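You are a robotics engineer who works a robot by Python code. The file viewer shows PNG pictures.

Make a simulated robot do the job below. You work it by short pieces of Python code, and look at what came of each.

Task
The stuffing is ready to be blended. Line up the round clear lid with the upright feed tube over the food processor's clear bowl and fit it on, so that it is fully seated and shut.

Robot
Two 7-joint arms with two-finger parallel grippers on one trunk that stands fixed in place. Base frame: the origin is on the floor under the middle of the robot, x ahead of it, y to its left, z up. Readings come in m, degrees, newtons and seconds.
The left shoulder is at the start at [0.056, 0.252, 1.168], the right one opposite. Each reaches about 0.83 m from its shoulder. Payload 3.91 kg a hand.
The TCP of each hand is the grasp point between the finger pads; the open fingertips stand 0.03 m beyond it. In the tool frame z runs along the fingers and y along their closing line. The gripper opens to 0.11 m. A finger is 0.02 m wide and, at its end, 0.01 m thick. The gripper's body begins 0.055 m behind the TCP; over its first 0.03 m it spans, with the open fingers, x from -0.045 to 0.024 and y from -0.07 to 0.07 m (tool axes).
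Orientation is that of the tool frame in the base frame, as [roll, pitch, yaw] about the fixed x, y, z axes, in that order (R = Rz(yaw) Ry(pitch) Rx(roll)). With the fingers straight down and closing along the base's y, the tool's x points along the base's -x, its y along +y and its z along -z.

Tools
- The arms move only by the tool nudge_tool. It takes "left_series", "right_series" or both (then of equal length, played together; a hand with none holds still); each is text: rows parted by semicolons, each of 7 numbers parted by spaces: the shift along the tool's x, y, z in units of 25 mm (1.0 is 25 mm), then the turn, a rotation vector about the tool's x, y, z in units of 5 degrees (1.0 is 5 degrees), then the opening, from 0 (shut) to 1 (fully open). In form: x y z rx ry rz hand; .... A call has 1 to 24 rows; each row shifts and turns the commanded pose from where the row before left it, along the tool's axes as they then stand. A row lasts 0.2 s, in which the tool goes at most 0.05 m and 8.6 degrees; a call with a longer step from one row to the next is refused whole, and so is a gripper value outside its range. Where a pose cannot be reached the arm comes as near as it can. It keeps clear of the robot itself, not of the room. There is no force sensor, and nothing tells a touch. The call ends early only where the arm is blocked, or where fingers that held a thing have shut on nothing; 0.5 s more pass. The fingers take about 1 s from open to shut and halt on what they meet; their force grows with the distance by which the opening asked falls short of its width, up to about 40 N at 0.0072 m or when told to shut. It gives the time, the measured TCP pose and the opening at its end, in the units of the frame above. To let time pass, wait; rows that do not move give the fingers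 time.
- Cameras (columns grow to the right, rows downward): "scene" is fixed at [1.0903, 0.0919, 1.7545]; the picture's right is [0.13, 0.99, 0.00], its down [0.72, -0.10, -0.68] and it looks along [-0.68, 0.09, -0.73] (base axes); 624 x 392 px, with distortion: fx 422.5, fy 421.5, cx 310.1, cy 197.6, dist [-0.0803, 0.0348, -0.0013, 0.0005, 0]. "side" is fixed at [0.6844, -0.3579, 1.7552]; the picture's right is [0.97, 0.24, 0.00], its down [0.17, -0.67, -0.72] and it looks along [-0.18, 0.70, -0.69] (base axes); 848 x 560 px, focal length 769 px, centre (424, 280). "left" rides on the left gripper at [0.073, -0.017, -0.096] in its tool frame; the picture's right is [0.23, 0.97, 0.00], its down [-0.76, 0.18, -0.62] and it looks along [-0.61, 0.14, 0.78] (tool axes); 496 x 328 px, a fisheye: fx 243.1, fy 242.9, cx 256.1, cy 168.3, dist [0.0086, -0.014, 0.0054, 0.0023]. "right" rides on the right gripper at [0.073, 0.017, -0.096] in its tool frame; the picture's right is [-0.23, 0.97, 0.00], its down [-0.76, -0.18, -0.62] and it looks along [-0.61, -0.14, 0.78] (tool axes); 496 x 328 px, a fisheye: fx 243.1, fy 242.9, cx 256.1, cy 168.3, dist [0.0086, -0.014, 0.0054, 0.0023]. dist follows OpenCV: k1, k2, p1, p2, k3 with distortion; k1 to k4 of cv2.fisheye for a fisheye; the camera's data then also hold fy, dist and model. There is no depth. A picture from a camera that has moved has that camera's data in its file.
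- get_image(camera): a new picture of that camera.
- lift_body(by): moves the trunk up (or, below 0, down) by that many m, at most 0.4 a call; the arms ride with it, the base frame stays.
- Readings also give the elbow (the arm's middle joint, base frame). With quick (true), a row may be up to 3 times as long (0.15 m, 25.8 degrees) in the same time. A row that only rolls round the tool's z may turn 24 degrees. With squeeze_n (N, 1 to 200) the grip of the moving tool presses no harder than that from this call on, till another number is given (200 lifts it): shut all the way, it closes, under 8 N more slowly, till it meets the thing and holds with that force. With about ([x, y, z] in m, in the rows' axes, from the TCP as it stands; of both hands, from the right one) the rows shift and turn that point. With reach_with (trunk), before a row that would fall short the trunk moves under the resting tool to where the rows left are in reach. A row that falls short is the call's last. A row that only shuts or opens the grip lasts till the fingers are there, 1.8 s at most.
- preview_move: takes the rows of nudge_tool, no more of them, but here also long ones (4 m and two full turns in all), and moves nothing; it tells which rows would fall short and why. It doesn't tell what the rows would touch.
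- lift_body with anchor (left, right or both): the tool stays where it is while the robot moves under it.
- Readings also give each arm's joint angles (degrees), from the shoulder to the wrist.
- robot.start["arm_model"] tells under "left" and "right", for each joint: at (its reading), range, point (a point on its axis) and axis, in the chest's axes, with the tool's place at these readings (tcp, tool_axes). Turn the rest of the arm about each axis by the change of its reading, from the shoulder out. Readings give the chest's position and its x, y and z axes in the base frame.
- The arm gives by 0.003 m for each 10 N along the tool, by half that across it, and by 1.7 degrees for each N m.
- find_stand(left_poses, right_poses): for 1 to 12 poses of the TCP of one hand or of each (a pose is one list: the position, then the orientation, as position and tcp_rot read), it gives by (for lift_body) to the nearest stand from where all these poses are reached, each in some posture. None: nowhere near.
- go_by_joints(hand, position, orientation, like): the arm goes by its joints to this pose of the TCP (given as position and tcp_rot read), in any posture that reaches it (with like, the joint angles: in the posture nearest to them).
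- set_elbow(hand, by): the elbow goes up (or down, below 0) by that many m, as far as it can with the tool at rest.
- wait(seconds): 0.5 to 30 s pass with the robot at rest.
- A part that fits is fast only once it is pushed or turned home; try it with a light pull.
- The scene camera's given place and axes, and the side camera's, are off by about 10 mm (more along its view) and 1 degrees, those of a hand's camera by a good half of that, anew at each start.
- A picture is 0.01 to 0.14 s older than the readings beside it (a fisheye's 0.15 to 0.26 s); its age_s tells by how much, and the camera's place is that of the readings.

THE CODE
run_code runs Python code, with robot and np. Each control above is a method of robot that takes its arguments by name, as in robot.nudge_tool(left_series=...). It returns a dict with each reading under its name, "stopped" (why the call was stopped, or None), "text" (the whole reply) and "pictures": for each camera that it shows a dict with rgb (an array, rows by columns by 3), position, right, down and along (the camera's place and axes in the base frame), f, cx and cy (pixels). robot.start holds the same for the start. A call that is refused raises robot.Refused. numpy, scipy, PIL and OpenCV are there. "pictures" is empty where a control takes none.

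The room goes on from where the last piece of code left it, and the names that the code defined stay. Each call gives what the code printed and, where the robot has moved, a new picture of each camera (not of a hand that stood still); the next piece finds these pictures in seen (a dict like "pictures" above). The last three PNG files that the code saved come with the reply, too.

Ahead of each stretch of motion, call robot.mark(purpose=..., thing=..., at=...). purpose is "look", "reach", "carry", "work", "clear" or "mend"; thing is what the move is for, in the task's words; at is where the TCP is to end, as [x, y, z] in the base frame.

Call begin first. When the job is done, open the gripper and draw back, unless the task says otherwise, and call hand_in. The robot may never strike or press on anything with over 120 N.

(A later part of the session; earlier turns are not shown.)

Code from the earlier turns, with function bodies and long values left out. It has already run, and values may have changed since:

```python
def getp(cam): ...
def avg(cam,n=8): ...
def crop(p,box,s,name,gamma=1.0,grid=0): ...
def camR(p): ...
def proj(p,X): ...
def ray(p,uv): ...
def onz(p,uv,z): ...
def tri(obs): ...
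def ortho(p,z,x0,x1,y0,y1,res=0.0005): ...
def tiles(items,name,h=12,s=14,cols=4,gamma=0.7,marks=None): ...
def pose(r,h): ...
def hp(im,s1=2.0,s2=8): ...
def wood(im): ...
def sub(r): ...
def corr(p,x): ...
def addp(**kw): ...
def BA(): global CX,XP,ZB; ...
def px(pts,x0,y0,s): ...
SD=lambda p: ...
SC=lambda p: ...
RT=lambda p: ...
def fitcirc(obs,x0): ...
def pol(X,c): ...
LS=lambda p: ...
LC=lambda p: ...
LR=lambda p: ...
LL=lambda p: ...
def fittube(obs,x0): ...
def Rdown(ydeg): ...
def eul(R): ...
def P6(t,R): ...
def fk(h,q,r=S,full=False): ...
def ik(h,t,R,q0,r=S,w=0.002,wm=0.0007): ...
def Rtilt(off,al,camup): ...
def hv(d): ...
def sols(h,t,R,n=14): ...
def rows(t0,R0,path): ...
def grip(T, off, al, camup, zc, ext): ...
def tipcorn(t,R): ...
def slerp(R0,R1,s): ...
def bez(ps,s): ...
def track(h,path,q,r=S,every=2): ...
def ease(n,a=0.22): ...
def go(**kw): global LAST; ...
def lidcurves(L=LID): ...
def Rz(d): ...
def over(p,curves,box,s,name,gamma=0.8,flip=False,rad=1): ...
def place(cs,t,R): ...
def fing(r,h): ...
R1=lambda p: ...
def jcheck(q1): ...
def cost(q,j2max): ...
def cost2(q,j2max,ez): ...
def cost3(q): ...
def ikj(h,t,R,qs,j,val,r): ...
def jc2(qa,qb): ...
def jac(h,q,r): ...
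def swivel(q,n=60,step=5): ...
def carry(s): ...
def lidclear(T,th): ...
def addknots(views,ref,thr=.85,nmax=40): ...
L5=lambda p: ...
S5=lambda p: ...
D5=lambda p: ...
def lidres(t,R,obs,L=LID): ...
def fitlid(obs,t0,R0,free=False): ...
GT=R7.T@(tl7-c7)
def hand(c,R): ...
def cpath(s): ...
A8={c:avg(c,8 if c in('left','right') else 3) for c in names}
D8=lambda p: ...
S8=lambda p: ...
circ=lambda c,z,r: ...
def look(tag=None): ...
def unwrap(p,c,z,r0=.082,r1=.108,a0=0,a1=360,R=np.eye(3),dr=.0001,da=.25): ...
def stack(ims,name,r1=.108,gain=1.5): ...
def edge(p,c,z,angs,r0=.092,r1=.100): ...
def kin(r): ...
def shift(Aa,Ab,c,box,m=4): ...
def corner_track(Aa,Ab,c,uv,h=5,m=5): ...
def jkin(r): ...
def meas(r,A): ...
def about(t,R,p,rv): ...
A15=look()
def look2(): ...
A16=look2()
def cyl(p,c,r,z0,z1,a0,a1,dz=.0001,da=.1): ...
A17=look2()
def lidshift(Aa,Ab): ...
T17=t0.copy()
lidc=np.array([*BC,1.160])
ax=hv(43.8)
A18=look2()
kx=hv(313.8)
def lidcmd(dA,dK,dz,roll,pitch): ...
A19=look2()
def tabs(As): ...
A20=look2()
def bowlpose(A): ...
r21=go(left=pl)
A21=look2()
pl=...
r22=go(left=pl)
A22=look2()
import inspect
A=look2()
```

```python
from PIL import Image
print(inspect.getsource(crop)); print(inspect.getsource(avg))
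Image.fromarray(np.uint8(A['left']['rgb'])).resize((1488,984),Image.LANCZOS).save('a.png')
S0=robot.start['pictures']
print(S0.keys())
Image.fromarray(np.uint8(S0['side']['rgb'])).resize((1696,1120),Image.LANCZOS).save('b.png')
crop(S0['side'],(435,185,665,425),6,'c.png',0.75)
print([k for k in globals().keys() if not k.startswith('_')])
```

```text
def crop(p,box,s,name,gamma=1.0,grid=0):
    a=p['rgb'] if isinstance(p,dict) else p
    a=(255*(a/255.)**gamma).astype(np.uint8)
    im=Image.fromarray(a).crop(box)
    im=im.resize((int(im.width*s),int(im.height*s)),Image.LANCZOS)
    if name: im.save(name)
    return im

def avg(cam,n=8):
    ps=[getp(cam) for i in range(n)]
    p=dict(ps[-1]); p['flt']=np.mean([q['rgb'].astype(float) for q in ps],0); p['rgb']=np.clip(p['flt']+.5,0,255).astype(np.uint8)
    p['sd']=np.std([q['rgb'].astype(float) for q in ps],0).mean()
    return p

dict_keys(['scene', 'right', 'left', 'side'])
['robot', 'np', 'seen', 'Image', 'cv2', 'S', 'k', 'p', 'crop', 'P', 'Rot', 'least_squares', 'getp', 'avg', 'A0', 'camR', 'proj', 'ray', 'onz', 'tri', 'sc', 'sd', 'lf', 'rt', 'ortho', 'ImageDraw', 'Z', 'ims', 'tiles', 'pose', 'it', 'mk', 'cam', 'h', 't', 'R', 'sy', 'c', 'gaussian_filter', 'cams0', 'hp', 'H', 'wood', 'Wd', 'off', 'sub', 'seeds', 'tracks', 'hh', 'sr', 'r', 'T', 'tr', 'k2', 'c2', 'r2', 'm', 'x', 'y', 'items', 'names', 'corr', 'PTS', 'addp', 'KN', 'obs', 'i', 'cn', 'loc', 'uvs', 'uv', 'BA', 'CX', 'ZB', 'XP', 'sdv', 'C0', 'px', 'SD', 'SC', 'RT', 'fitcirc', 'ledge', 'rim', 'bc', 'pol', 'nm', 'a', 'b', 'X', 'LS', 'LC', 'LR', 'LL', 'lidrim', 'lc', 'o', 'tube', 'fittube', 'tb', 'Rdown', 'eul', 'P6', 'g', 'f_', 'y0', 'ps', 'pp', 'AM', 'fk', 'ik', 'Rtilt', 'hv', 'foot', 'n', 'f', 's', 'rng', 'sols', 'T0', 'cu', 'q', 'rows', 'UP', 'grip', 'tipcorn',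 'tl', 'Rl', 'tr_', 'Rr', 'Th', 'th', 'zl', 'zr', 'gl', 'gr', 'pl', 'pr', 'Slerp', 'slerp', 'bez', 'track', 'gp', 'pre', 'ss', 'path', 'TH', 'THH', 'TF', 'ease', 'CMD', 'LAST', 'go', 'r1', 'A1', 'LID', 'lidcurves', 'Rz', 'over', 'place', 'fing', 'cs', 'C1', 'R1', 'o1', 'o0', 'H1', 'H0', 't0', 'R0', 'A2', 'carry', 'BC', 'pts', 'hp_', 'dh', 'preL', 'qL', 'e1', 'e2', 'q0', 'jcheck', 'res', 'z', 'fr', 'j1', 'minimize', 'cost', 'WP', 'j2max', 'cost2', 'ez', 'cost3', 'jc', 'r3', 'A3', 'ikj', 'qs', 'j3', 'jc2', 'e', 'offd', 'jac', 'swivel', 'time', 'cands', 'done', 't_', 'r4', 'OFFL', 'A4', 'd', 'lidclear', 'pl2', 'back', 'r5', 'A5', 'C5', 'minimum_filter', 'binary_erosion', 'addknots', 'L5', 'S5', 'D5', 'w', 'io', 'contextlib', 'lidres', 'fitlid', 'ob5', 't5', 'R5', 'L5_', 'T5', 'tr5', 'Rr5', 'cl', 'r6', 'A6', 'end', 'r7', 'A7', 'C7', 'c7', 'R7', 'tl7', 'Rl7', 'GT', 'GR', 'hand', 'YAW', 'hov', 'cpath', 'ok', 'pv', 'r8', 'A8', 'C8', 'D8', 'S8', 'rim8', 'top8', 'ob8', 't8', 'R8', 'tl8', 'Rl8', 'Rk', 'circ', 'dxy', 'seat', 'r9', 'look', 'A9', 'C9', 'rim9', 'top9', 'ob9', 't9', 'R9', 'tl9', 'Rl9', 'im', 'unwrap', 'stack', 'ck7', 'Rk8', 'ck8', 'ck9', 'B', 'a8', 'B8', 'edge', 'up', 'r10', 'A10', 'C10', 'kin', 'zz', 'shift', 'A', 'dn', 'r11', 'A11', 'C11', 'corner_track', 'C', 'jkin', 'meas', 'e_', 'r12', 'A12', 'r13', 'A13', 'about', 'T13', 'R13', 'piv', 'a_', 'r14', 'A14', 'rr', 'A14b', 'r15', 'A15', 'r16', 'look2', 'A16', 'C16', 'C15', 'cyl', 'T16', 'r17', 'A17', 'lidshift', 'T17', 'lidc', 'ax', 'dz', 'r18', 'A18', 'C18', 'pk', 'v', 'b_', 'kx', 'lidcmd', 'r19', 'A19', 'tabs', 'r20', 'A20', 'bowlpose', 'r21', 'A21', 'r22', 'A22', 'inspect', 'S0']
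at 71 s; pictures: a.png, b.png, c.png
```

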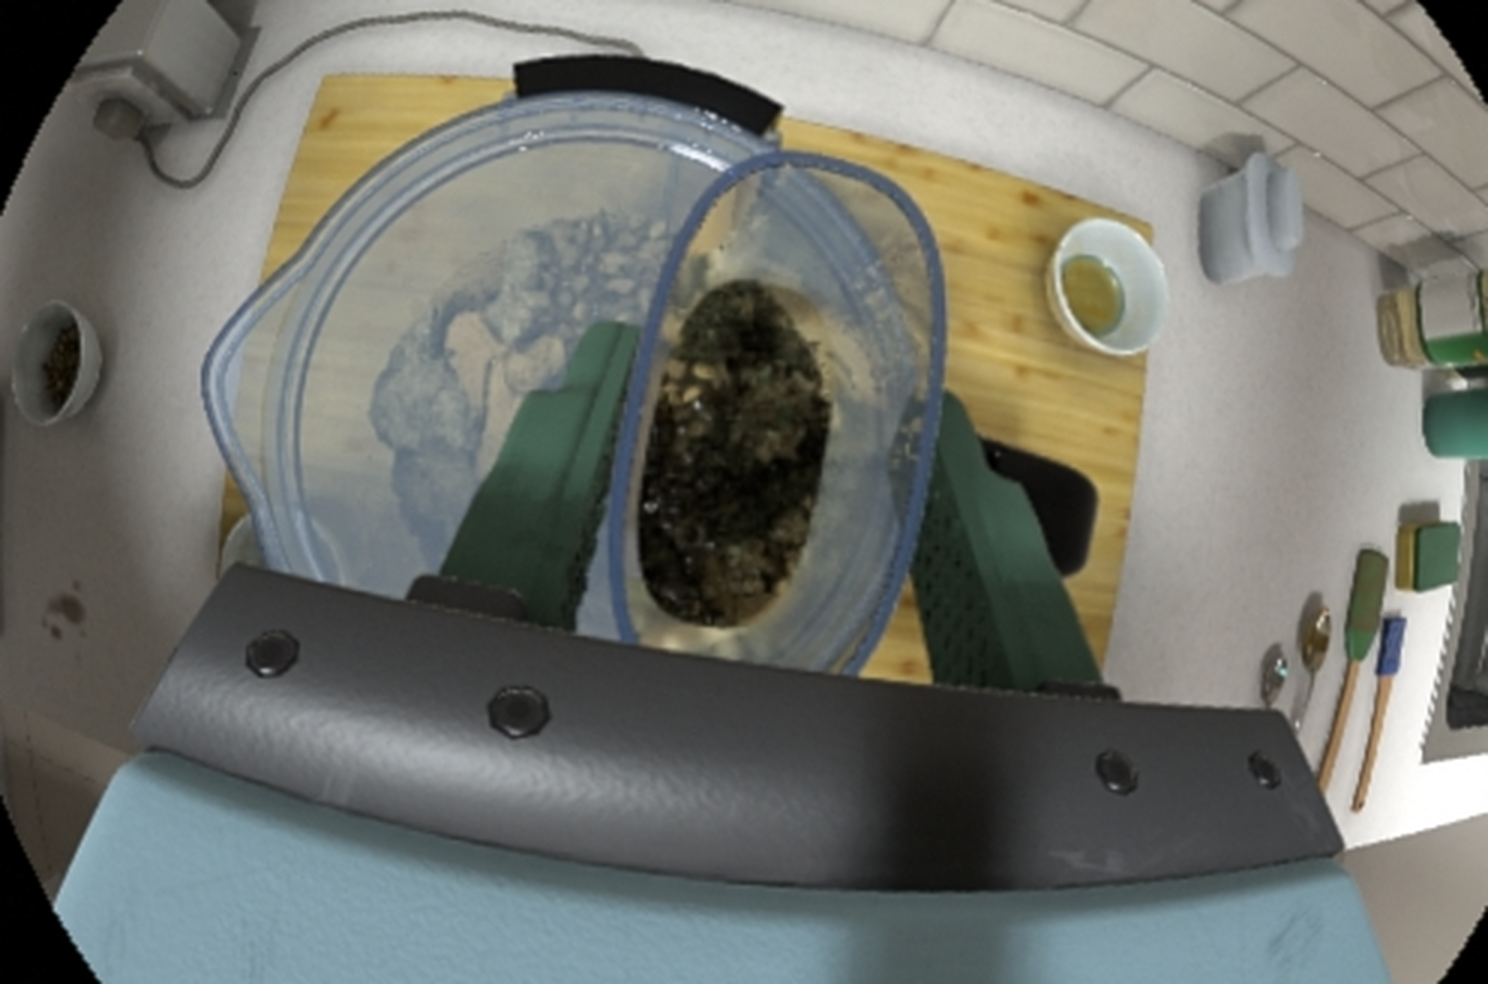

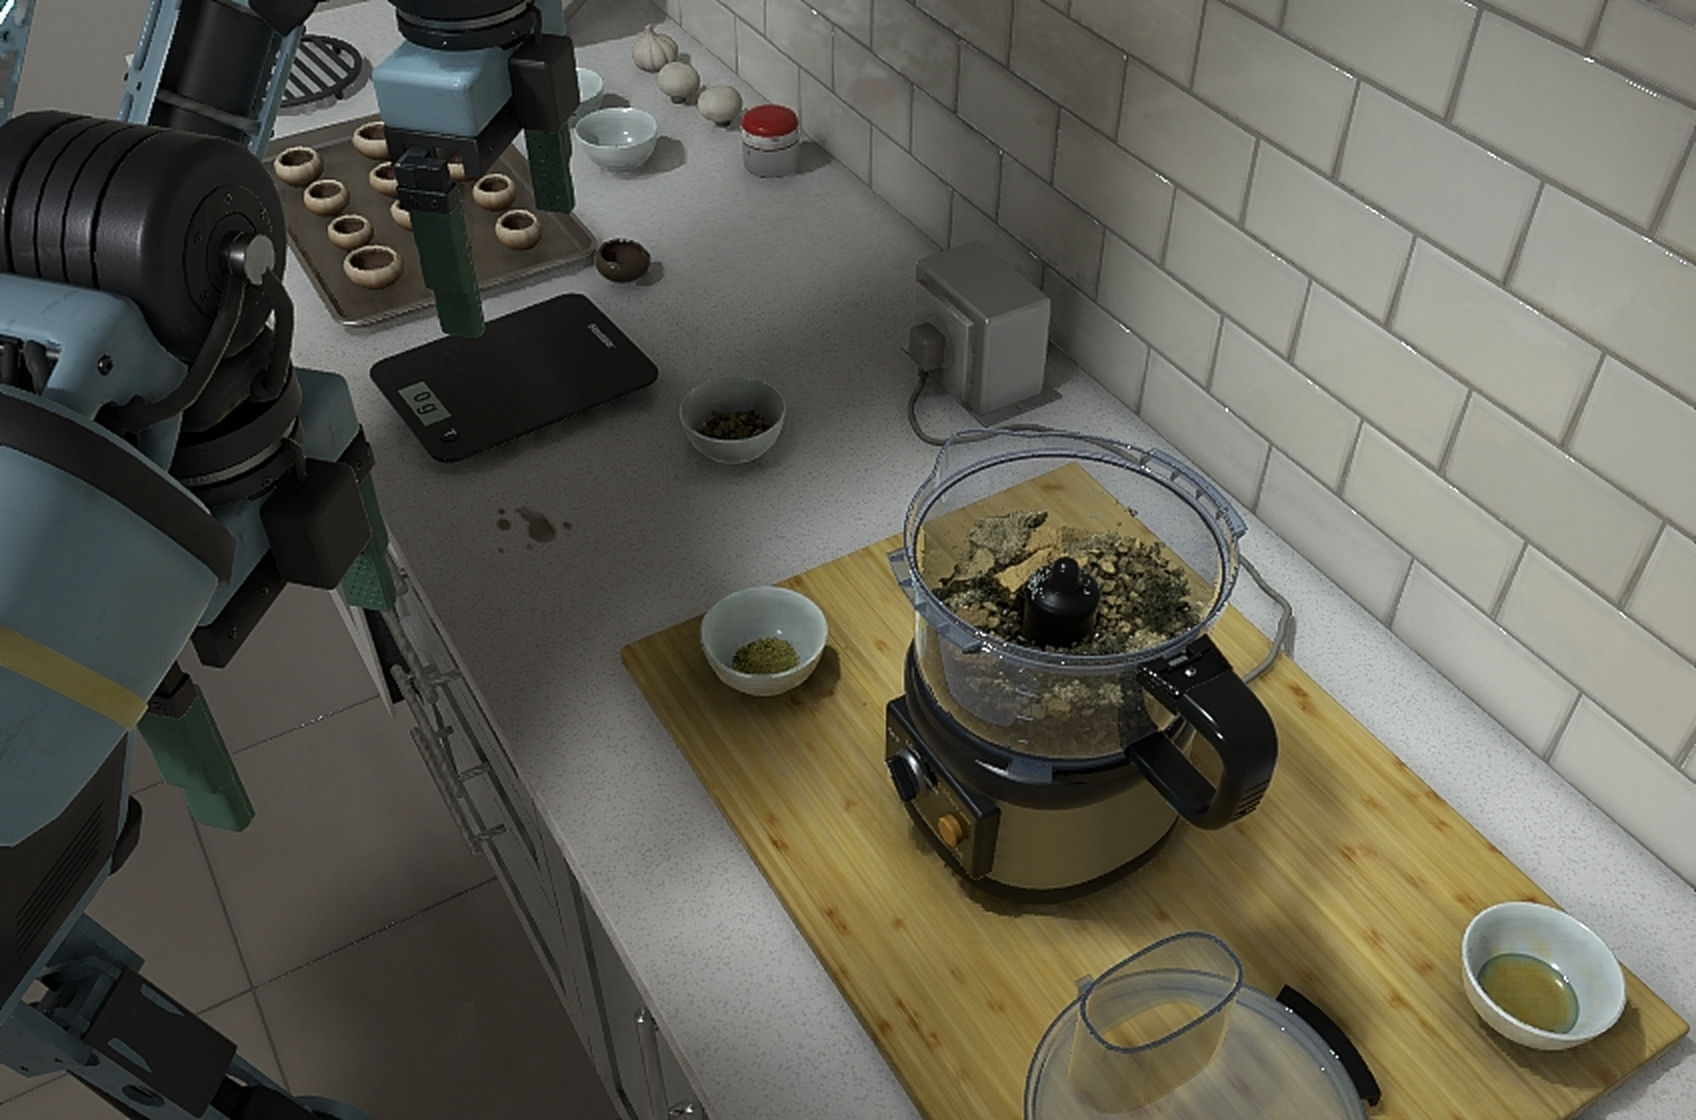

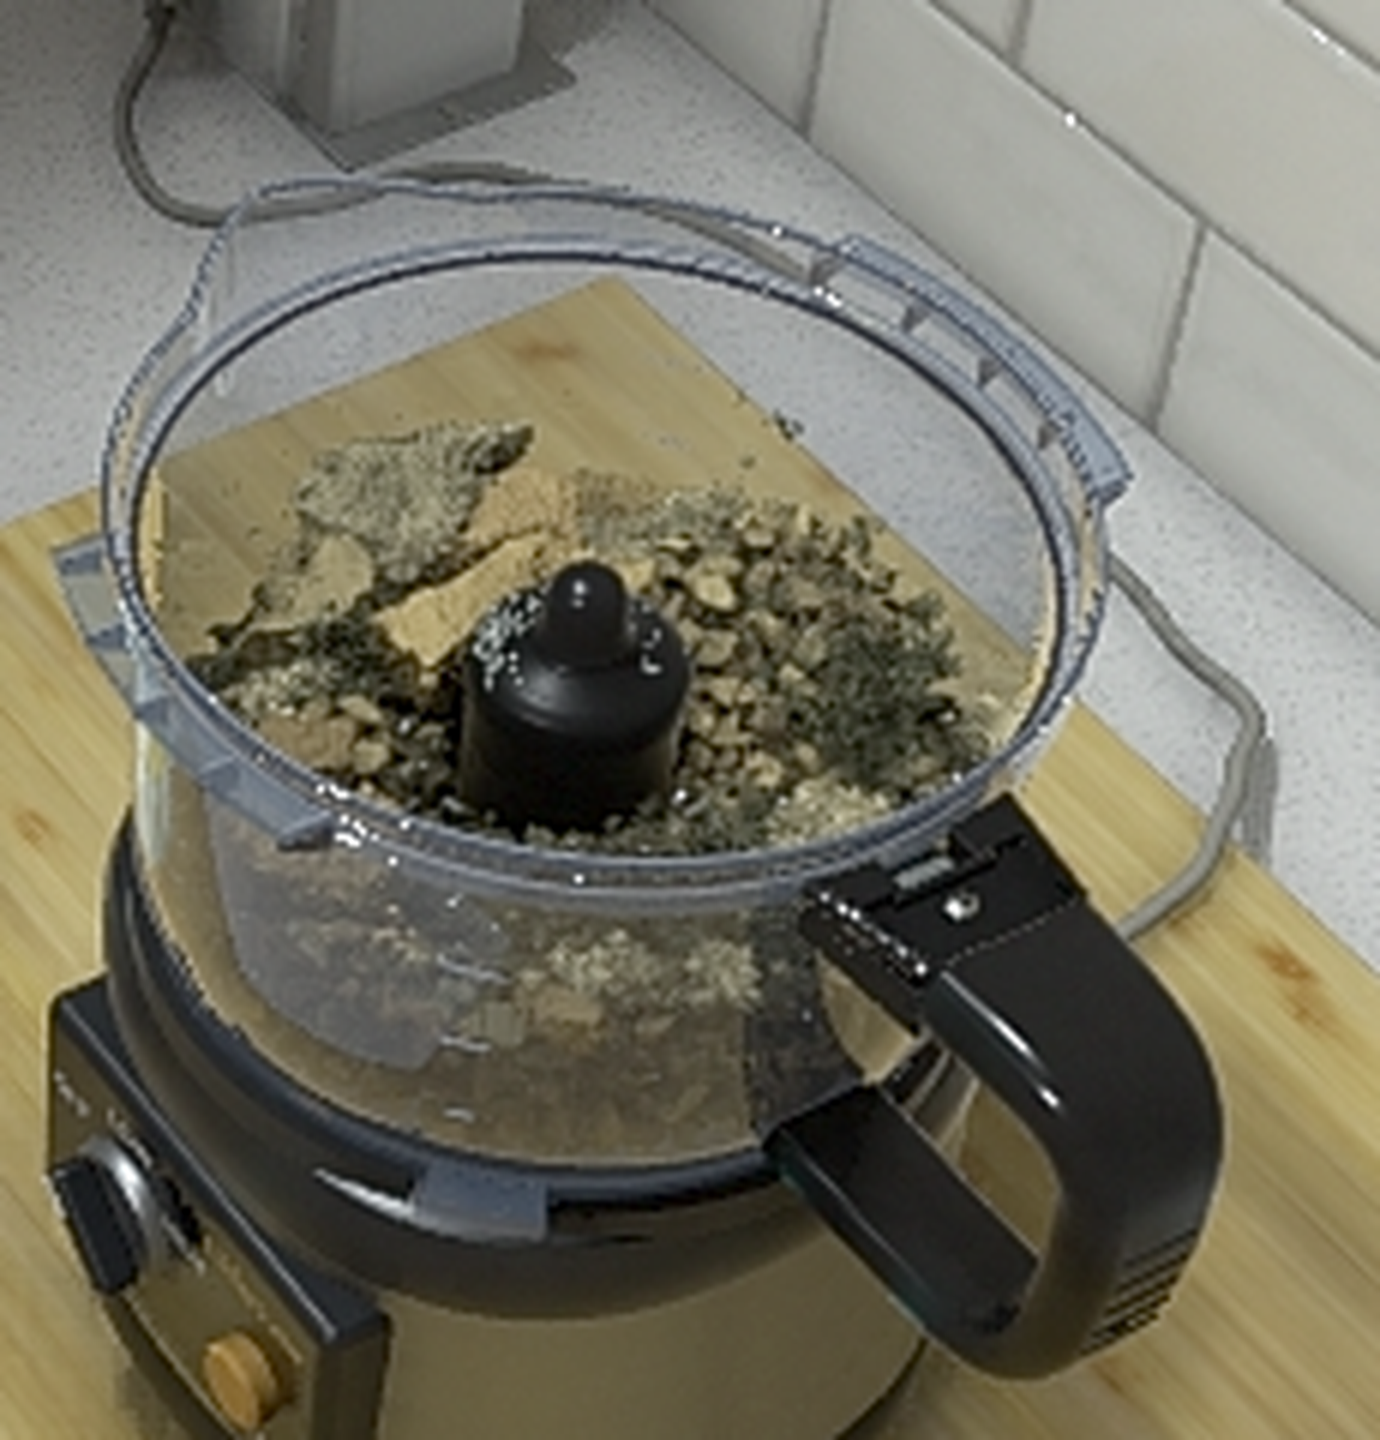

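```python
np.set_printoptions(precision=4,suppress=True,linewidth=160)
for i in range(8,23):
    r_=globals()['r%d'%i]
    t_,R_=pose(r_,'left')
    print(i,'tcp',t_,'kin',*kin(r_),'jkin',*jkin(r_), r_['stopped'])
print(r22['text'])
print(T17,lidc,kx,ax,GT)
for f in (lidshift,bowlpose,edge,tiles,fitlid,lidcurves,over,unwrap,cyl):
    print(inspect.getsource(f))
```

```text
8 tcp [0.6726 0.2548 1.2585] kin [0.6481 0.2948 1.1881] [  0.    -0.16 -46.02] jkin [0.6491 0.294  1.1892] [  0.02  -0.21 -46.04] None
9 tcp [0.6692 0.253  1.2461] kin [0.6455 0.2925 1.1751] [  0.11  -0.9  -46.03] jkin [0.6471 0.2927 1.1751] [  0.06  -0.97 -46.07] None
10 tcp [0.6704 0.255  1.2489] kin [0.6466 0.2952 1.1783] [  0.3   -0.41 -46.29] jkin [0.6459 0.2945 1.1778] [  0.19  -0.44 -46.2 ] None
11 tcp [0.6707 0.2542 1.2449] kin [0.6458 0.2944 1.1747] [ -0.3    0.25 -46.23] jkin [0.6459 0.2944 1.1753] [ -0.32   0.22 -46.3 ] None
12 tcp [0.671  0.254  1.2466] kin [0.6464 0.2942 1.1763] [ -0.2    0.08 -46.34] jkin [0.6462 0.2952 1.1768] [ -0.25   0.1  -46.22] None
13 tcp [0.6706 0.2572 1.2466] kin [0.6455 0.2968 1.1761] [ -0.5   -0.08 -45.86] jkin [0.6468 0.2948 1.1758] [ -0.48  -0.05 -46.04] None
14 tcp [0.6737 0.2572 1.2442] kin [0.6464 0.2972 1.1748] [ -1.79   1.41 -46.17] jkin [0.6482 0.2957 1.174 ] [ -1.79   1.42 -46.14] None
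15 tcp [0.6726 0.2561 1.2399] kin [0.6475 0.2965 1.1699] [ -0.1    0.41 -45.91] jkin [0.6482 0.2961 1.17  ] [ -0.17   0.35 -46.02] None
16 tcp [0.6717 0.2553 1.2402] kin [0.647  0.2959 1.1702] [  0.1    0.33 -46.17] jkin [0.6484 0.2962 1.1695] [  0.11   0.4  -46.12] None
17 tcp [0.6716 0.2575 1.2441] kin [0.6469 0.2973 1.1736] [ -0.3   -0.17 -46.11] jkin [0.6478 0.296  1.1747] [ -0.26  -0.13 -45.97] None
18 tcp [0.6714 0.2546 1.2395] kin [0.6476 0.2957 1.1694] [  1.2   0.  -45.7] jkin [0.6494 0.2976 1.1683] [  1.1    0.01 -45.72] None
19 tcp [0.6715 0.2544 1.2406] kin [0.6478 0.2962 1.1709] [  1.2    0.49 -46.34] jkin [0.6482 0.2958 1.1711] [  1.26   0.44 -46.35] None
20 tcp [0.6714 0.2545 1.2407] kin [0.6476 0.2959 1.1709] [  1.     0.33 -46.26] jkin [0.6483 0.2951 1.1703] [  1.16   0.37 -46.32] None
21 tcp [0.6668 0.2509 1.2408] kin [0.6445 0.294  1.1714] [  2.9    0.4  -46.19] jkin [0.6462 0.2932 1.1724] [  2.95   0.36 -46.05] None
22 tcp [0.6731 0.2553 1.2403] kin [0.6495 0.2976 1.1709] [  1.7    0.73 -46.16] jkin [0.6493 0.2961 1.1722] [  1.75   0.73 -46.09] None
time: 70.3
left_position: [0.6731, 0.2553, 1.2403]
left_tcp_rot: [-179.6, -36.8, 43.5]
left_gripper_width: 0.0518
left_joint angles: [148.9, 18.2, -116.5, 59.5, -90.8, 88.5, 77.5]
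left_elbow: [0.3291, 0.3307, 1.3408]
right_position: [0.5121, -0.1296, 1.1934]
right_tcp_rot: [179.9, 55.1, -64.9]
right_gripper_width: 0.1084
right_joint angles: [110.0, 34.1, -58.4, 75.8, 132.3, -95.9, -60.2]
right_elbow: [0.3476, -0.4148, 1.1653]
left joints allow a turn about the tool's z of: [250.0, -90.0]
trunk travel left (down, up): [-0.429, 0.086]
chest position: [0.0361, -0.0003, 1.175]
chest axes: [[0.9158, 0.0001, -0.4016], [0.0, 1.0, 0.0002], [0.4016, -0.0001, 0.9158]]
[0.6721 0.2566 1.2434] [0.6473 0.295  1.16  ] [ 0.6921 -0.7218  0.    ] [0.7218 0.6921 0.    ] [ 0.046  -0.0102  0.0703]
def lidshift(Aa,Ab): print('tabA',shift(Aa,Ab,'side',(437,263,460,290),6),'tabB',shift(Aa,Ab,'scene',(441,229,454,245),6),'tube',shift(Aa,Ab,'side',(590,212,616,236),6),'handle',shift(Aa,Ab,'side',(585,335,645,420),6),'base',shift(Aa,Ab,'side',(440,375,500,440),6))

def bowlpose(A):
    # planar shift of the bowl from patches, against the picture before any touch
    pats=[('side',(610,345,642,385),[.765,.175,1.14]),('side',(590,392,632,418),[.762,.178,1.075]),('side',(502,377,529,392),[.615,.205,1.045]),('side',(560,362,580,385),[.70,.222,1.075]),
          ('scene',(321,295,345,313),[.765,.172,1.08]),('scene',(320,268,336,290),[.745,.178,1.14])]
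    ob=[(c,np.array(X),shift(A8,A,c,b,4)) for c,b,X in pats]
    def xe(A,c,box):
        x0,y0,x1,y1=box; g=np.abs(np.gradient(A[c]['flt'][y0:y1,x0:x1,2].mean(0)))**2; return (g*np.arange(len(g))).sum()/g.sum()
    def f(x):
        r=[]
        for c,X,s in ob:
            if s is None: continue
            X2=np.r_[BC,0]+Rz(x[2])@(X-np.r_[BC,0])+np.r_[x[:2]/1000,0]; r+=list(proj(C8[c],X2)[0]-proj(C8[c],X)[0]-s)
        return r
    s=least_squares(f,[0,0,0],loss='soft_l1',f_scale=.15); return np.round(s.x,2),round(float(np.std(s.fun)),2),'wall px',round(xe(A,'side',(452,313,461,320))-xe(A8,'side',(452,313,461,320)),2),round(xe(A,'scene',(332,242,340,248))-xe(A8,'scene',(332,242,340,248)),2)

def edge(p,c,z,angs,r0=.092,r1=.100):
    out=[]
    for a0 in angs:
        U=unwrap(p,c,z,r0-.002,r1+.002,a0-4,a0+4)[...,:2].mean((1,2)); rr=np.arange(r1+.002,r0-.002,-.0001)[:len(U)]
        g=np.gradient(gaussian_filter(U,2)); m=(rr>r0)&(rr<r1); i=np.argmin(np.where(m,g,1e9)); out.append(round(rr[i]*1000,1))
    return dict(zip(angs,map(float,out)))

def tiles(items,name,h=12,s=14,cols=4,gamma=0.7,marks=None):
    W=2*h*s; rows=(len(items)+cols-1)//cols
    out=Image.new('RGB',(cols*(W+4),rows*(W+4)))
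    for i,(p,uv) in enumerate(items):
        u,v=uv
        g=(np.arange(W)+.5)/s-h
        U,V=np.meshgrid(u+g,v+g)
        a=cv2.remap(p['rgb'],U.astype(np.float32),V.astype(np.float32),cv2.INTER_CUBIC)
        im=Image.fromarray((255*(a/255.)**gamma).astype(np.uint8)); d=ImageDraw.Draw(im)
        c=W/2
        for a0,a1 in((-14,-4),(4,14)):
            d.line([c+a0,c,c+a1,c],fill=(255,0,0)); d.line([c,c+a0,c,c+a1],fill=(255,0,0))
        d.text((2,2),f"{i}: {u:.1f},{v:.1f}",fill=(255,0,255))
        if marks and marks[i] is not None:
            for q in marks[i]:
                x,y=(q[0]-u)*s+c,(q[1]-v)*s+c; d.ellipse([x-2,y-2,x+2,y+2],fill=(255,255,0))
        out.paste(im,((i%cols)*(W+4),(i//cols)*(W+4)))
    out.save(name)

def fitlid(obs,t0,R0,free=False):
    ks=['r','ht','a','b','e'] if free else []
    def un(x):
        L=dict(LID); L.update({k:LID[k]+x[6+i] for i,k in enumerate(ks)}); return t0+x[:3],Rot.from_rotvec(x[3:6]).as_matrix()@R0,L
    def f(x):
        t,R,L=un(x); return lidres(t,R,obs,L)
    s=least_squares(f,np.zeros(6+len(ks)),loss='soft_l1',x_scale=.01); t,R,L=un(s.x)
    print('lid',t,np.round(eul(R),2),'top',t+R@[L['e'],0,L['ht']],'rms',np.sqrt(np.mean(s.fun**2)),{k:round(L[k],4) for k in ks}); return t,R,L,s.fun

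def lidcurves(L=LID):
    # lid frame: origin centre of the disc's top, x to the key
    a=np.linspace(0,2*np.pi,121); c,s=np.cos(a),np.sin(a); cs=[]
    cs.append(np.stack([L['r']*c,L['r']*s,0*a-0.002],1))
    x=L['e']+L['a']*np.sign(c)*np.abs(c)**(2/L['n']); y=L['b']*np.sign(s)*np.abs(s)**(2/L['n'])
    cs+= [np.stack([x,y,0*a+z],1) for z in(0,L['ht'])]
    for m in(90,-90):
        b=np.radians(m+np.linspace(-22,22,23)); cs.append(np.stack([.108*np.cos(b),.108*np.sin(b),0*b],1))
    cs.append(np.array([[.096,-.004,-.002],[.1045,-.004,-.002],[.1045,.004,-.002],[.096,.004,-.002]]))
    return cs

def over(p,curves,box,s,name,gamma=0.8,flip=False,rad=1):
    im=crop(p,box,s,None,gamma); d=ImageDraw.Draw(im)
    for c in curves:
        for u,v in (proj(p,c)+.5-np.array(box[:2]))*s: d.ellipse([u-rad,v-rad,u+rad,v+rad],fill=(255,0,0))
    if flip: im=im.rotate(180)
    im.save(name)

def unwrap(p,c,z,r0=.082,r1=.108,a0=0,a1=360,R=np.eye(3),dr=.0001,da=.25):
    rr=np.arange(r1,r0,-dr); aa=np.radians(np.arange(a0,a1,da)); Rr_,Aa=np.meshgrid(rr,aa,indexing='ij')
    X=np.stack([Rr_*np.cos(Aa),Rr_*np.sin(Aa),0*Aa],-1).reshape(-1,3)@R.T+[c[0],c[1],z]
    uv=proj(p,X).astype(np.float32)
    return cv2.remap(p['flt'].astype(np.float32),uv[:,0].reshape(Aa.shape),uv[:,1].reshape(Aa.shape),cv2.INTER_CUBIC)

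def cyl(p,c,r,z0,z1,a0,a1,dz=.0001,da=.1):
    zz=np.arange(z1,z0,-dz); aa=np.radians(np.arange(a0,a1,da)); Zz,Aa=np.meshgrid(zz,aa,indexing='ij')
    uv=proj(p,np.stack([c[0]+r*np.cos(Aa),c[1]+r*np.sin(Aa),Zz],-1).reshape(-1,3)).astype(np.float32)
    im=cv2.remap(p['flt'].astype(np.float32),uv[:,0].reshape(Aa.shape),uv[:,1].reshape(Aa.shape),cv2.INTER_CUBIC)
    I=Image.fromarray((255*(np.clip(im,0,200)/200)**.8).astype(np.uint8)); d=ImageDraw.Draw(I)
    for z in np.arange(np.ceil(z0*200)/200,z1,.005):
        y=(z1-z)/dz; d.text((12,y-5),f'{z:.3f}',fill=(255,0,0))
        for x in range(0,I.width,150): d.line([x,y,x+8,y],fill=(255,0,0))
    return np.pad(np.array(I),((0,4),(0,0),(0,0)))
at 71 s; pictures: none, as the robot has not moved
```

```python
tabs([A15,A18,A20,A22])
for nm_,AA in (('15',A15),('16',A16),('17',A17),('18',A18),('19',A19),('20',A20),('21',A21),('22',A22),('now',A)):
    print(nm_,'left cam tabB',shift(A8,AA,'left',(170,14,262,40),8),'spout',shift(A8,AA,'left',(64,95,90,150),8),'tube',shift(A8,AA,'left',(235,46,315,75),8))
    lidshift(A15,AA)
```

```text
15 left cam tabB (0.26, 2.58) spout (-0.53, 2.17) tube (-0.37, 0.99)
tabA (-0.01, -0.0) tabB (0.02, 0.0) tube (-0.01, -0.0) handle (0.01, -0.0) base (-0.01, 0.01)
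16 left cam tabB (-0.63, 2.96) spout (-0.93, 2.06) tube (-0.46, 1.08)
tabA (-0.3, 0.19) tabB (-0.06, -0.17) tube (-0.45, 0.19) handle (-0.2, 0.08) base (-0.04, 0.04)
17 left cam tabB (-0.8, 3.08) spout (-1.02, 2.08) tube (-0.44, 0.96)
tabA (-0.1, -2.68) tabB (0.33, -0.8) tube (0.27, -3.09) handle (-0.71, 0.02) base (-0.04, 0.04)
18 left cam tabB (-1.18, 5.36) spout (-2.15, 2.6) tube (-0.1, 1.04)
tabA (-0.65, -0.37) tabB (-0.32, 0.22) tube (-0.58, 0.75) handle (-0.94, 0.12) base (-0.06, 0.06)
19 left cam tabB (-0.67, 4.96) spout (-2.08, 2.54) tube (-0.08, 0.91)
tabA (-0.88, -1.62) tabB (-0.17, -0.02) tube (-0.75, -0.1) handle (-1.12, 0.34) base (-0.07, 0.07)
20 left cam tabB (-0.48, 4.99) spout (-2.0, 2.55) tube (0.05, 0.82)
tabA (-0.67, -1.15) tabB (-0.26, -0.03) tube (-0.78, -0.05) handle (-1.14, 0.38) base (-0.08, 0.07)
21 left cam tabB (0.08, 5.93) spout (-1.66, 2.49) tube (-0.04, 1.39)
tabA (-3.88, 0.89) tabB (-2.25, -1.79) tube (-4.31, 0.97) handle (-3.9, 1.83) base (-0.76, 0.57)
22 left cam tabB (-0.04, 6.02) spout (-1.86, 2.51) tube (0.09, 1.08)
tabA (-0.69, -1.83) tabB (-0.68, 0.69) tube (0.21, 0.84) handle (-1.15, 0.96) base (-0.1, 0.1)
now left cam tabB (-0.04, 6.02) spout (-1.86, 2.51) tube (0.11, 1.07)
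tabA (-0.68, -1.83) tabB (-0.68, 0.68) tube (0.2, 0.84) handle (-1.15, 0.96) base (-0.1, 0.1)
at 71 s; pictures: c.png
```

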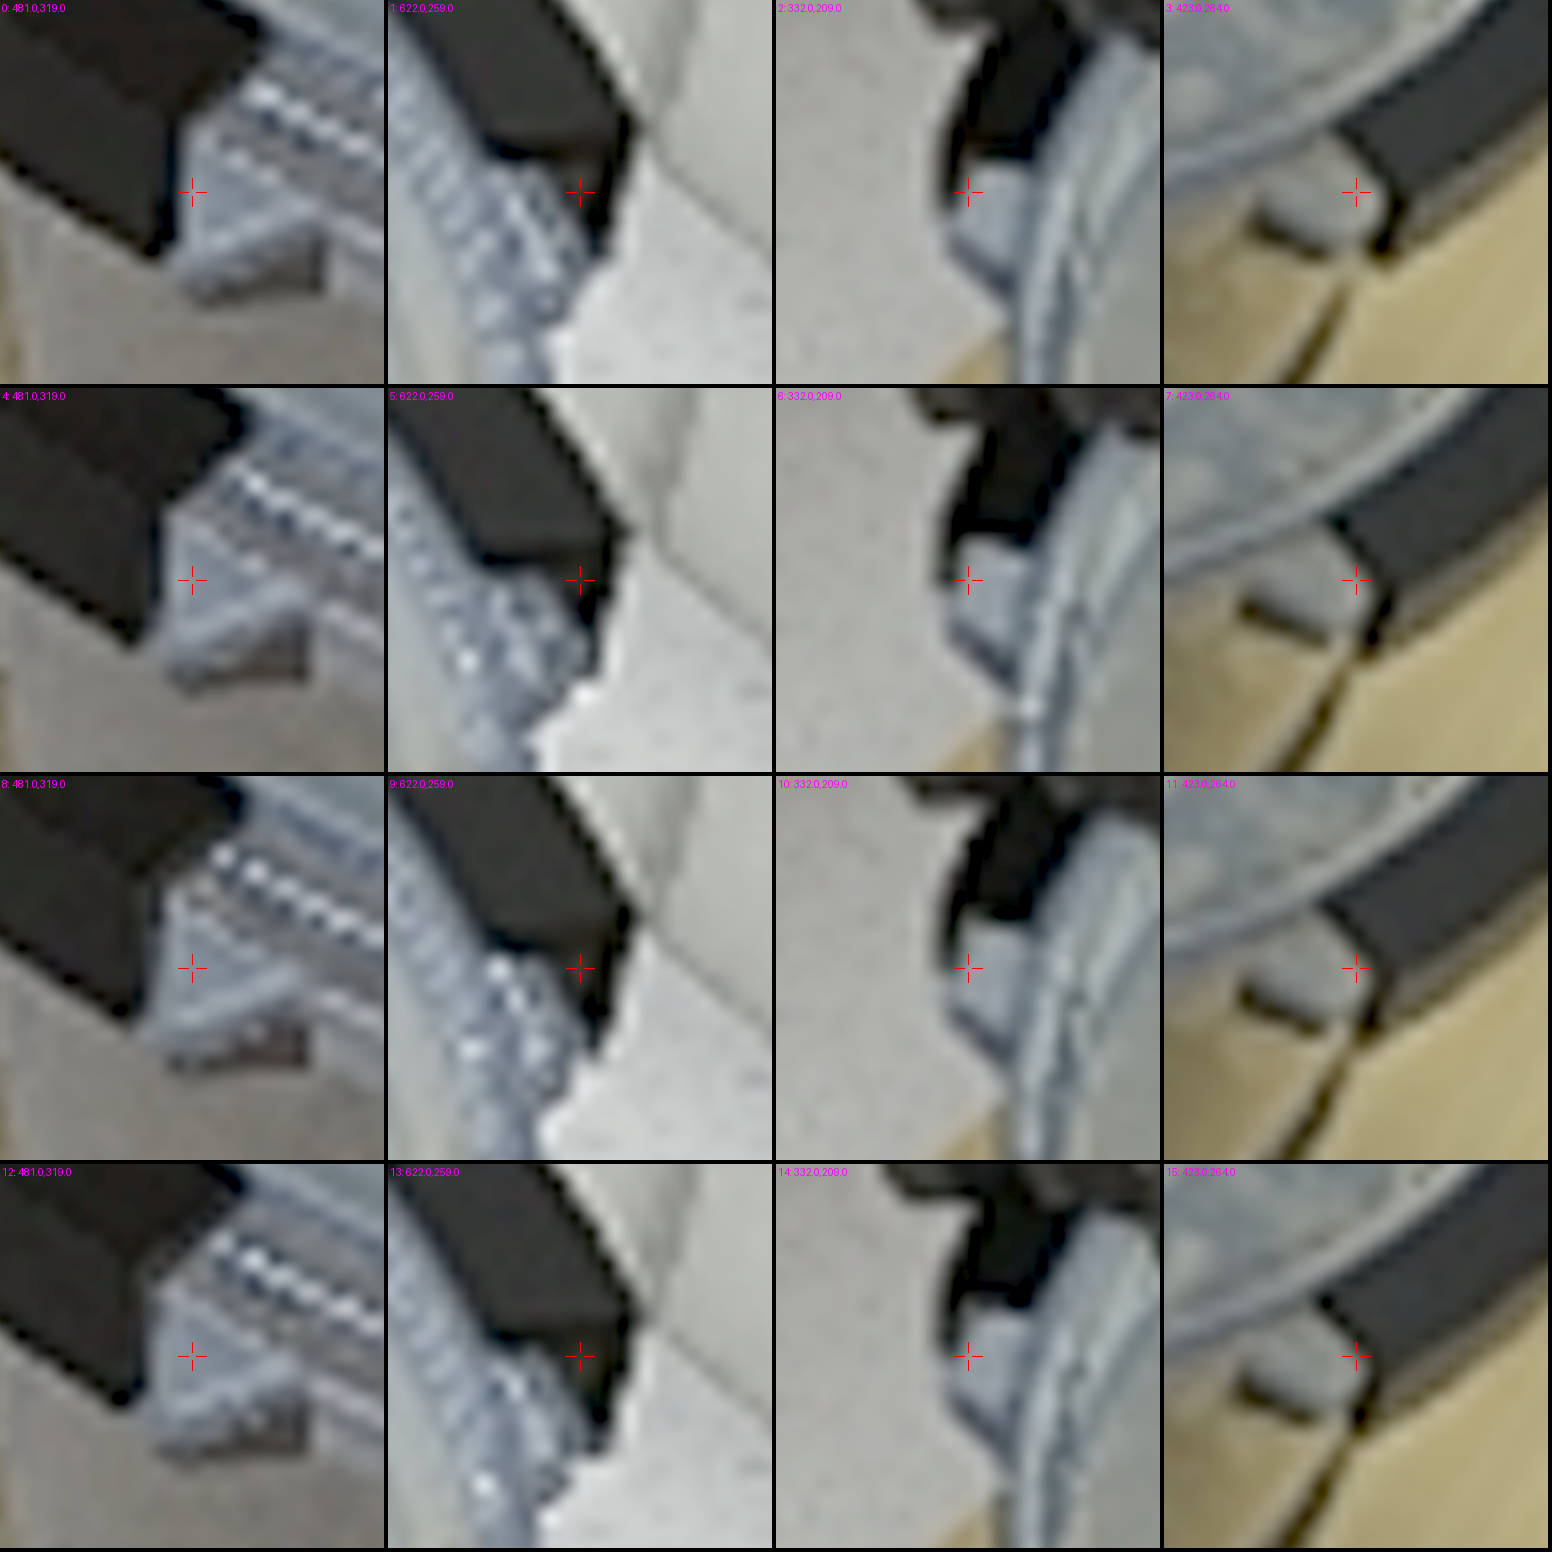

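```python
e=lidcmd(-5.5,1.8,-10,1.8,.4)
robot.mark(purpose='work',thing='round clear lid',at=[float(v) for v in e[0]])
r23=go(left=[lidcmd(-4.5,1.8,-4.5,1.6,.5),lidcmd(-5,1.8,-6,1.7,.5),lidcmd(-5.2,1.8,-7.5,1.7,.4),lidcmd(-5.4,1.8,-9,1.8,.4),e])
A23=look2(); print(kin(r23),jkin(r23)); lidshift(A15,A23)
print('left cam tabB',shift(A8,A23,'left',(170,14,262,40),9))
tabs([A18,A22,A23])
```

```text
time: 71.7
left_position: [0.672, 0.2535, 1.2397]
left_tcp_rot: [-179.5, -36.9, 43.7]
left_gripper_width: 0.0518
left_joint angles: [148.7, 18.1, -116.5, 59.4, -90.9, 88.5, 77.6]
left_elbow: [0.3279, 0.3313, 1.3427]
right_position: [0.5116, -0.13, 1.1929]
right_tcp_rot: [179.8, 55.1, -64.7]
right_gripper_width: 0.1084
right_joint angles: [109.9, 34.1, -58.4, 75.8, 132.3, -95.9, -60.2]
right_elbow: [0.3476, -0.4148, 1.1653]
left joints allow a turn about the tool's z of: [250.0, -90.0]
trunk travel left (down, up): [-0.429, 0.086]
chest position: [0.0377, -0.0007, 1.1746]
chest axes: [[0.9162, 0.0002, -0.4008], [0.0, 1.0, 0.0006], [0.4008, -0.0005, 0.9162]]
left err mm [-3.8824 -3.3325  6.9295] deg [0.2932 0.2808 0.2942]
right err mm [-2.5588  0.4214  0.9521] deg [0.0418 0.1462 0.4639]
(array([0.6482, 0.2959, 1.1704]), array([  1.8 ,   0.81, -45.9 ])) (array([0.6498, 0.2958, 1.1706]), array([  1.74,   0.81, -46.  ]))
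tabA (-0.63, -1.11) tabB (-0.75, 0.7) tube (-0.23, 1.26) handle (-1.04, 0.93) base (-0.1, 0.1)
left cam tabB (-0.1, 6.05)
at 72 s; pictures: scene, side, a.png, b.png, c.png
```

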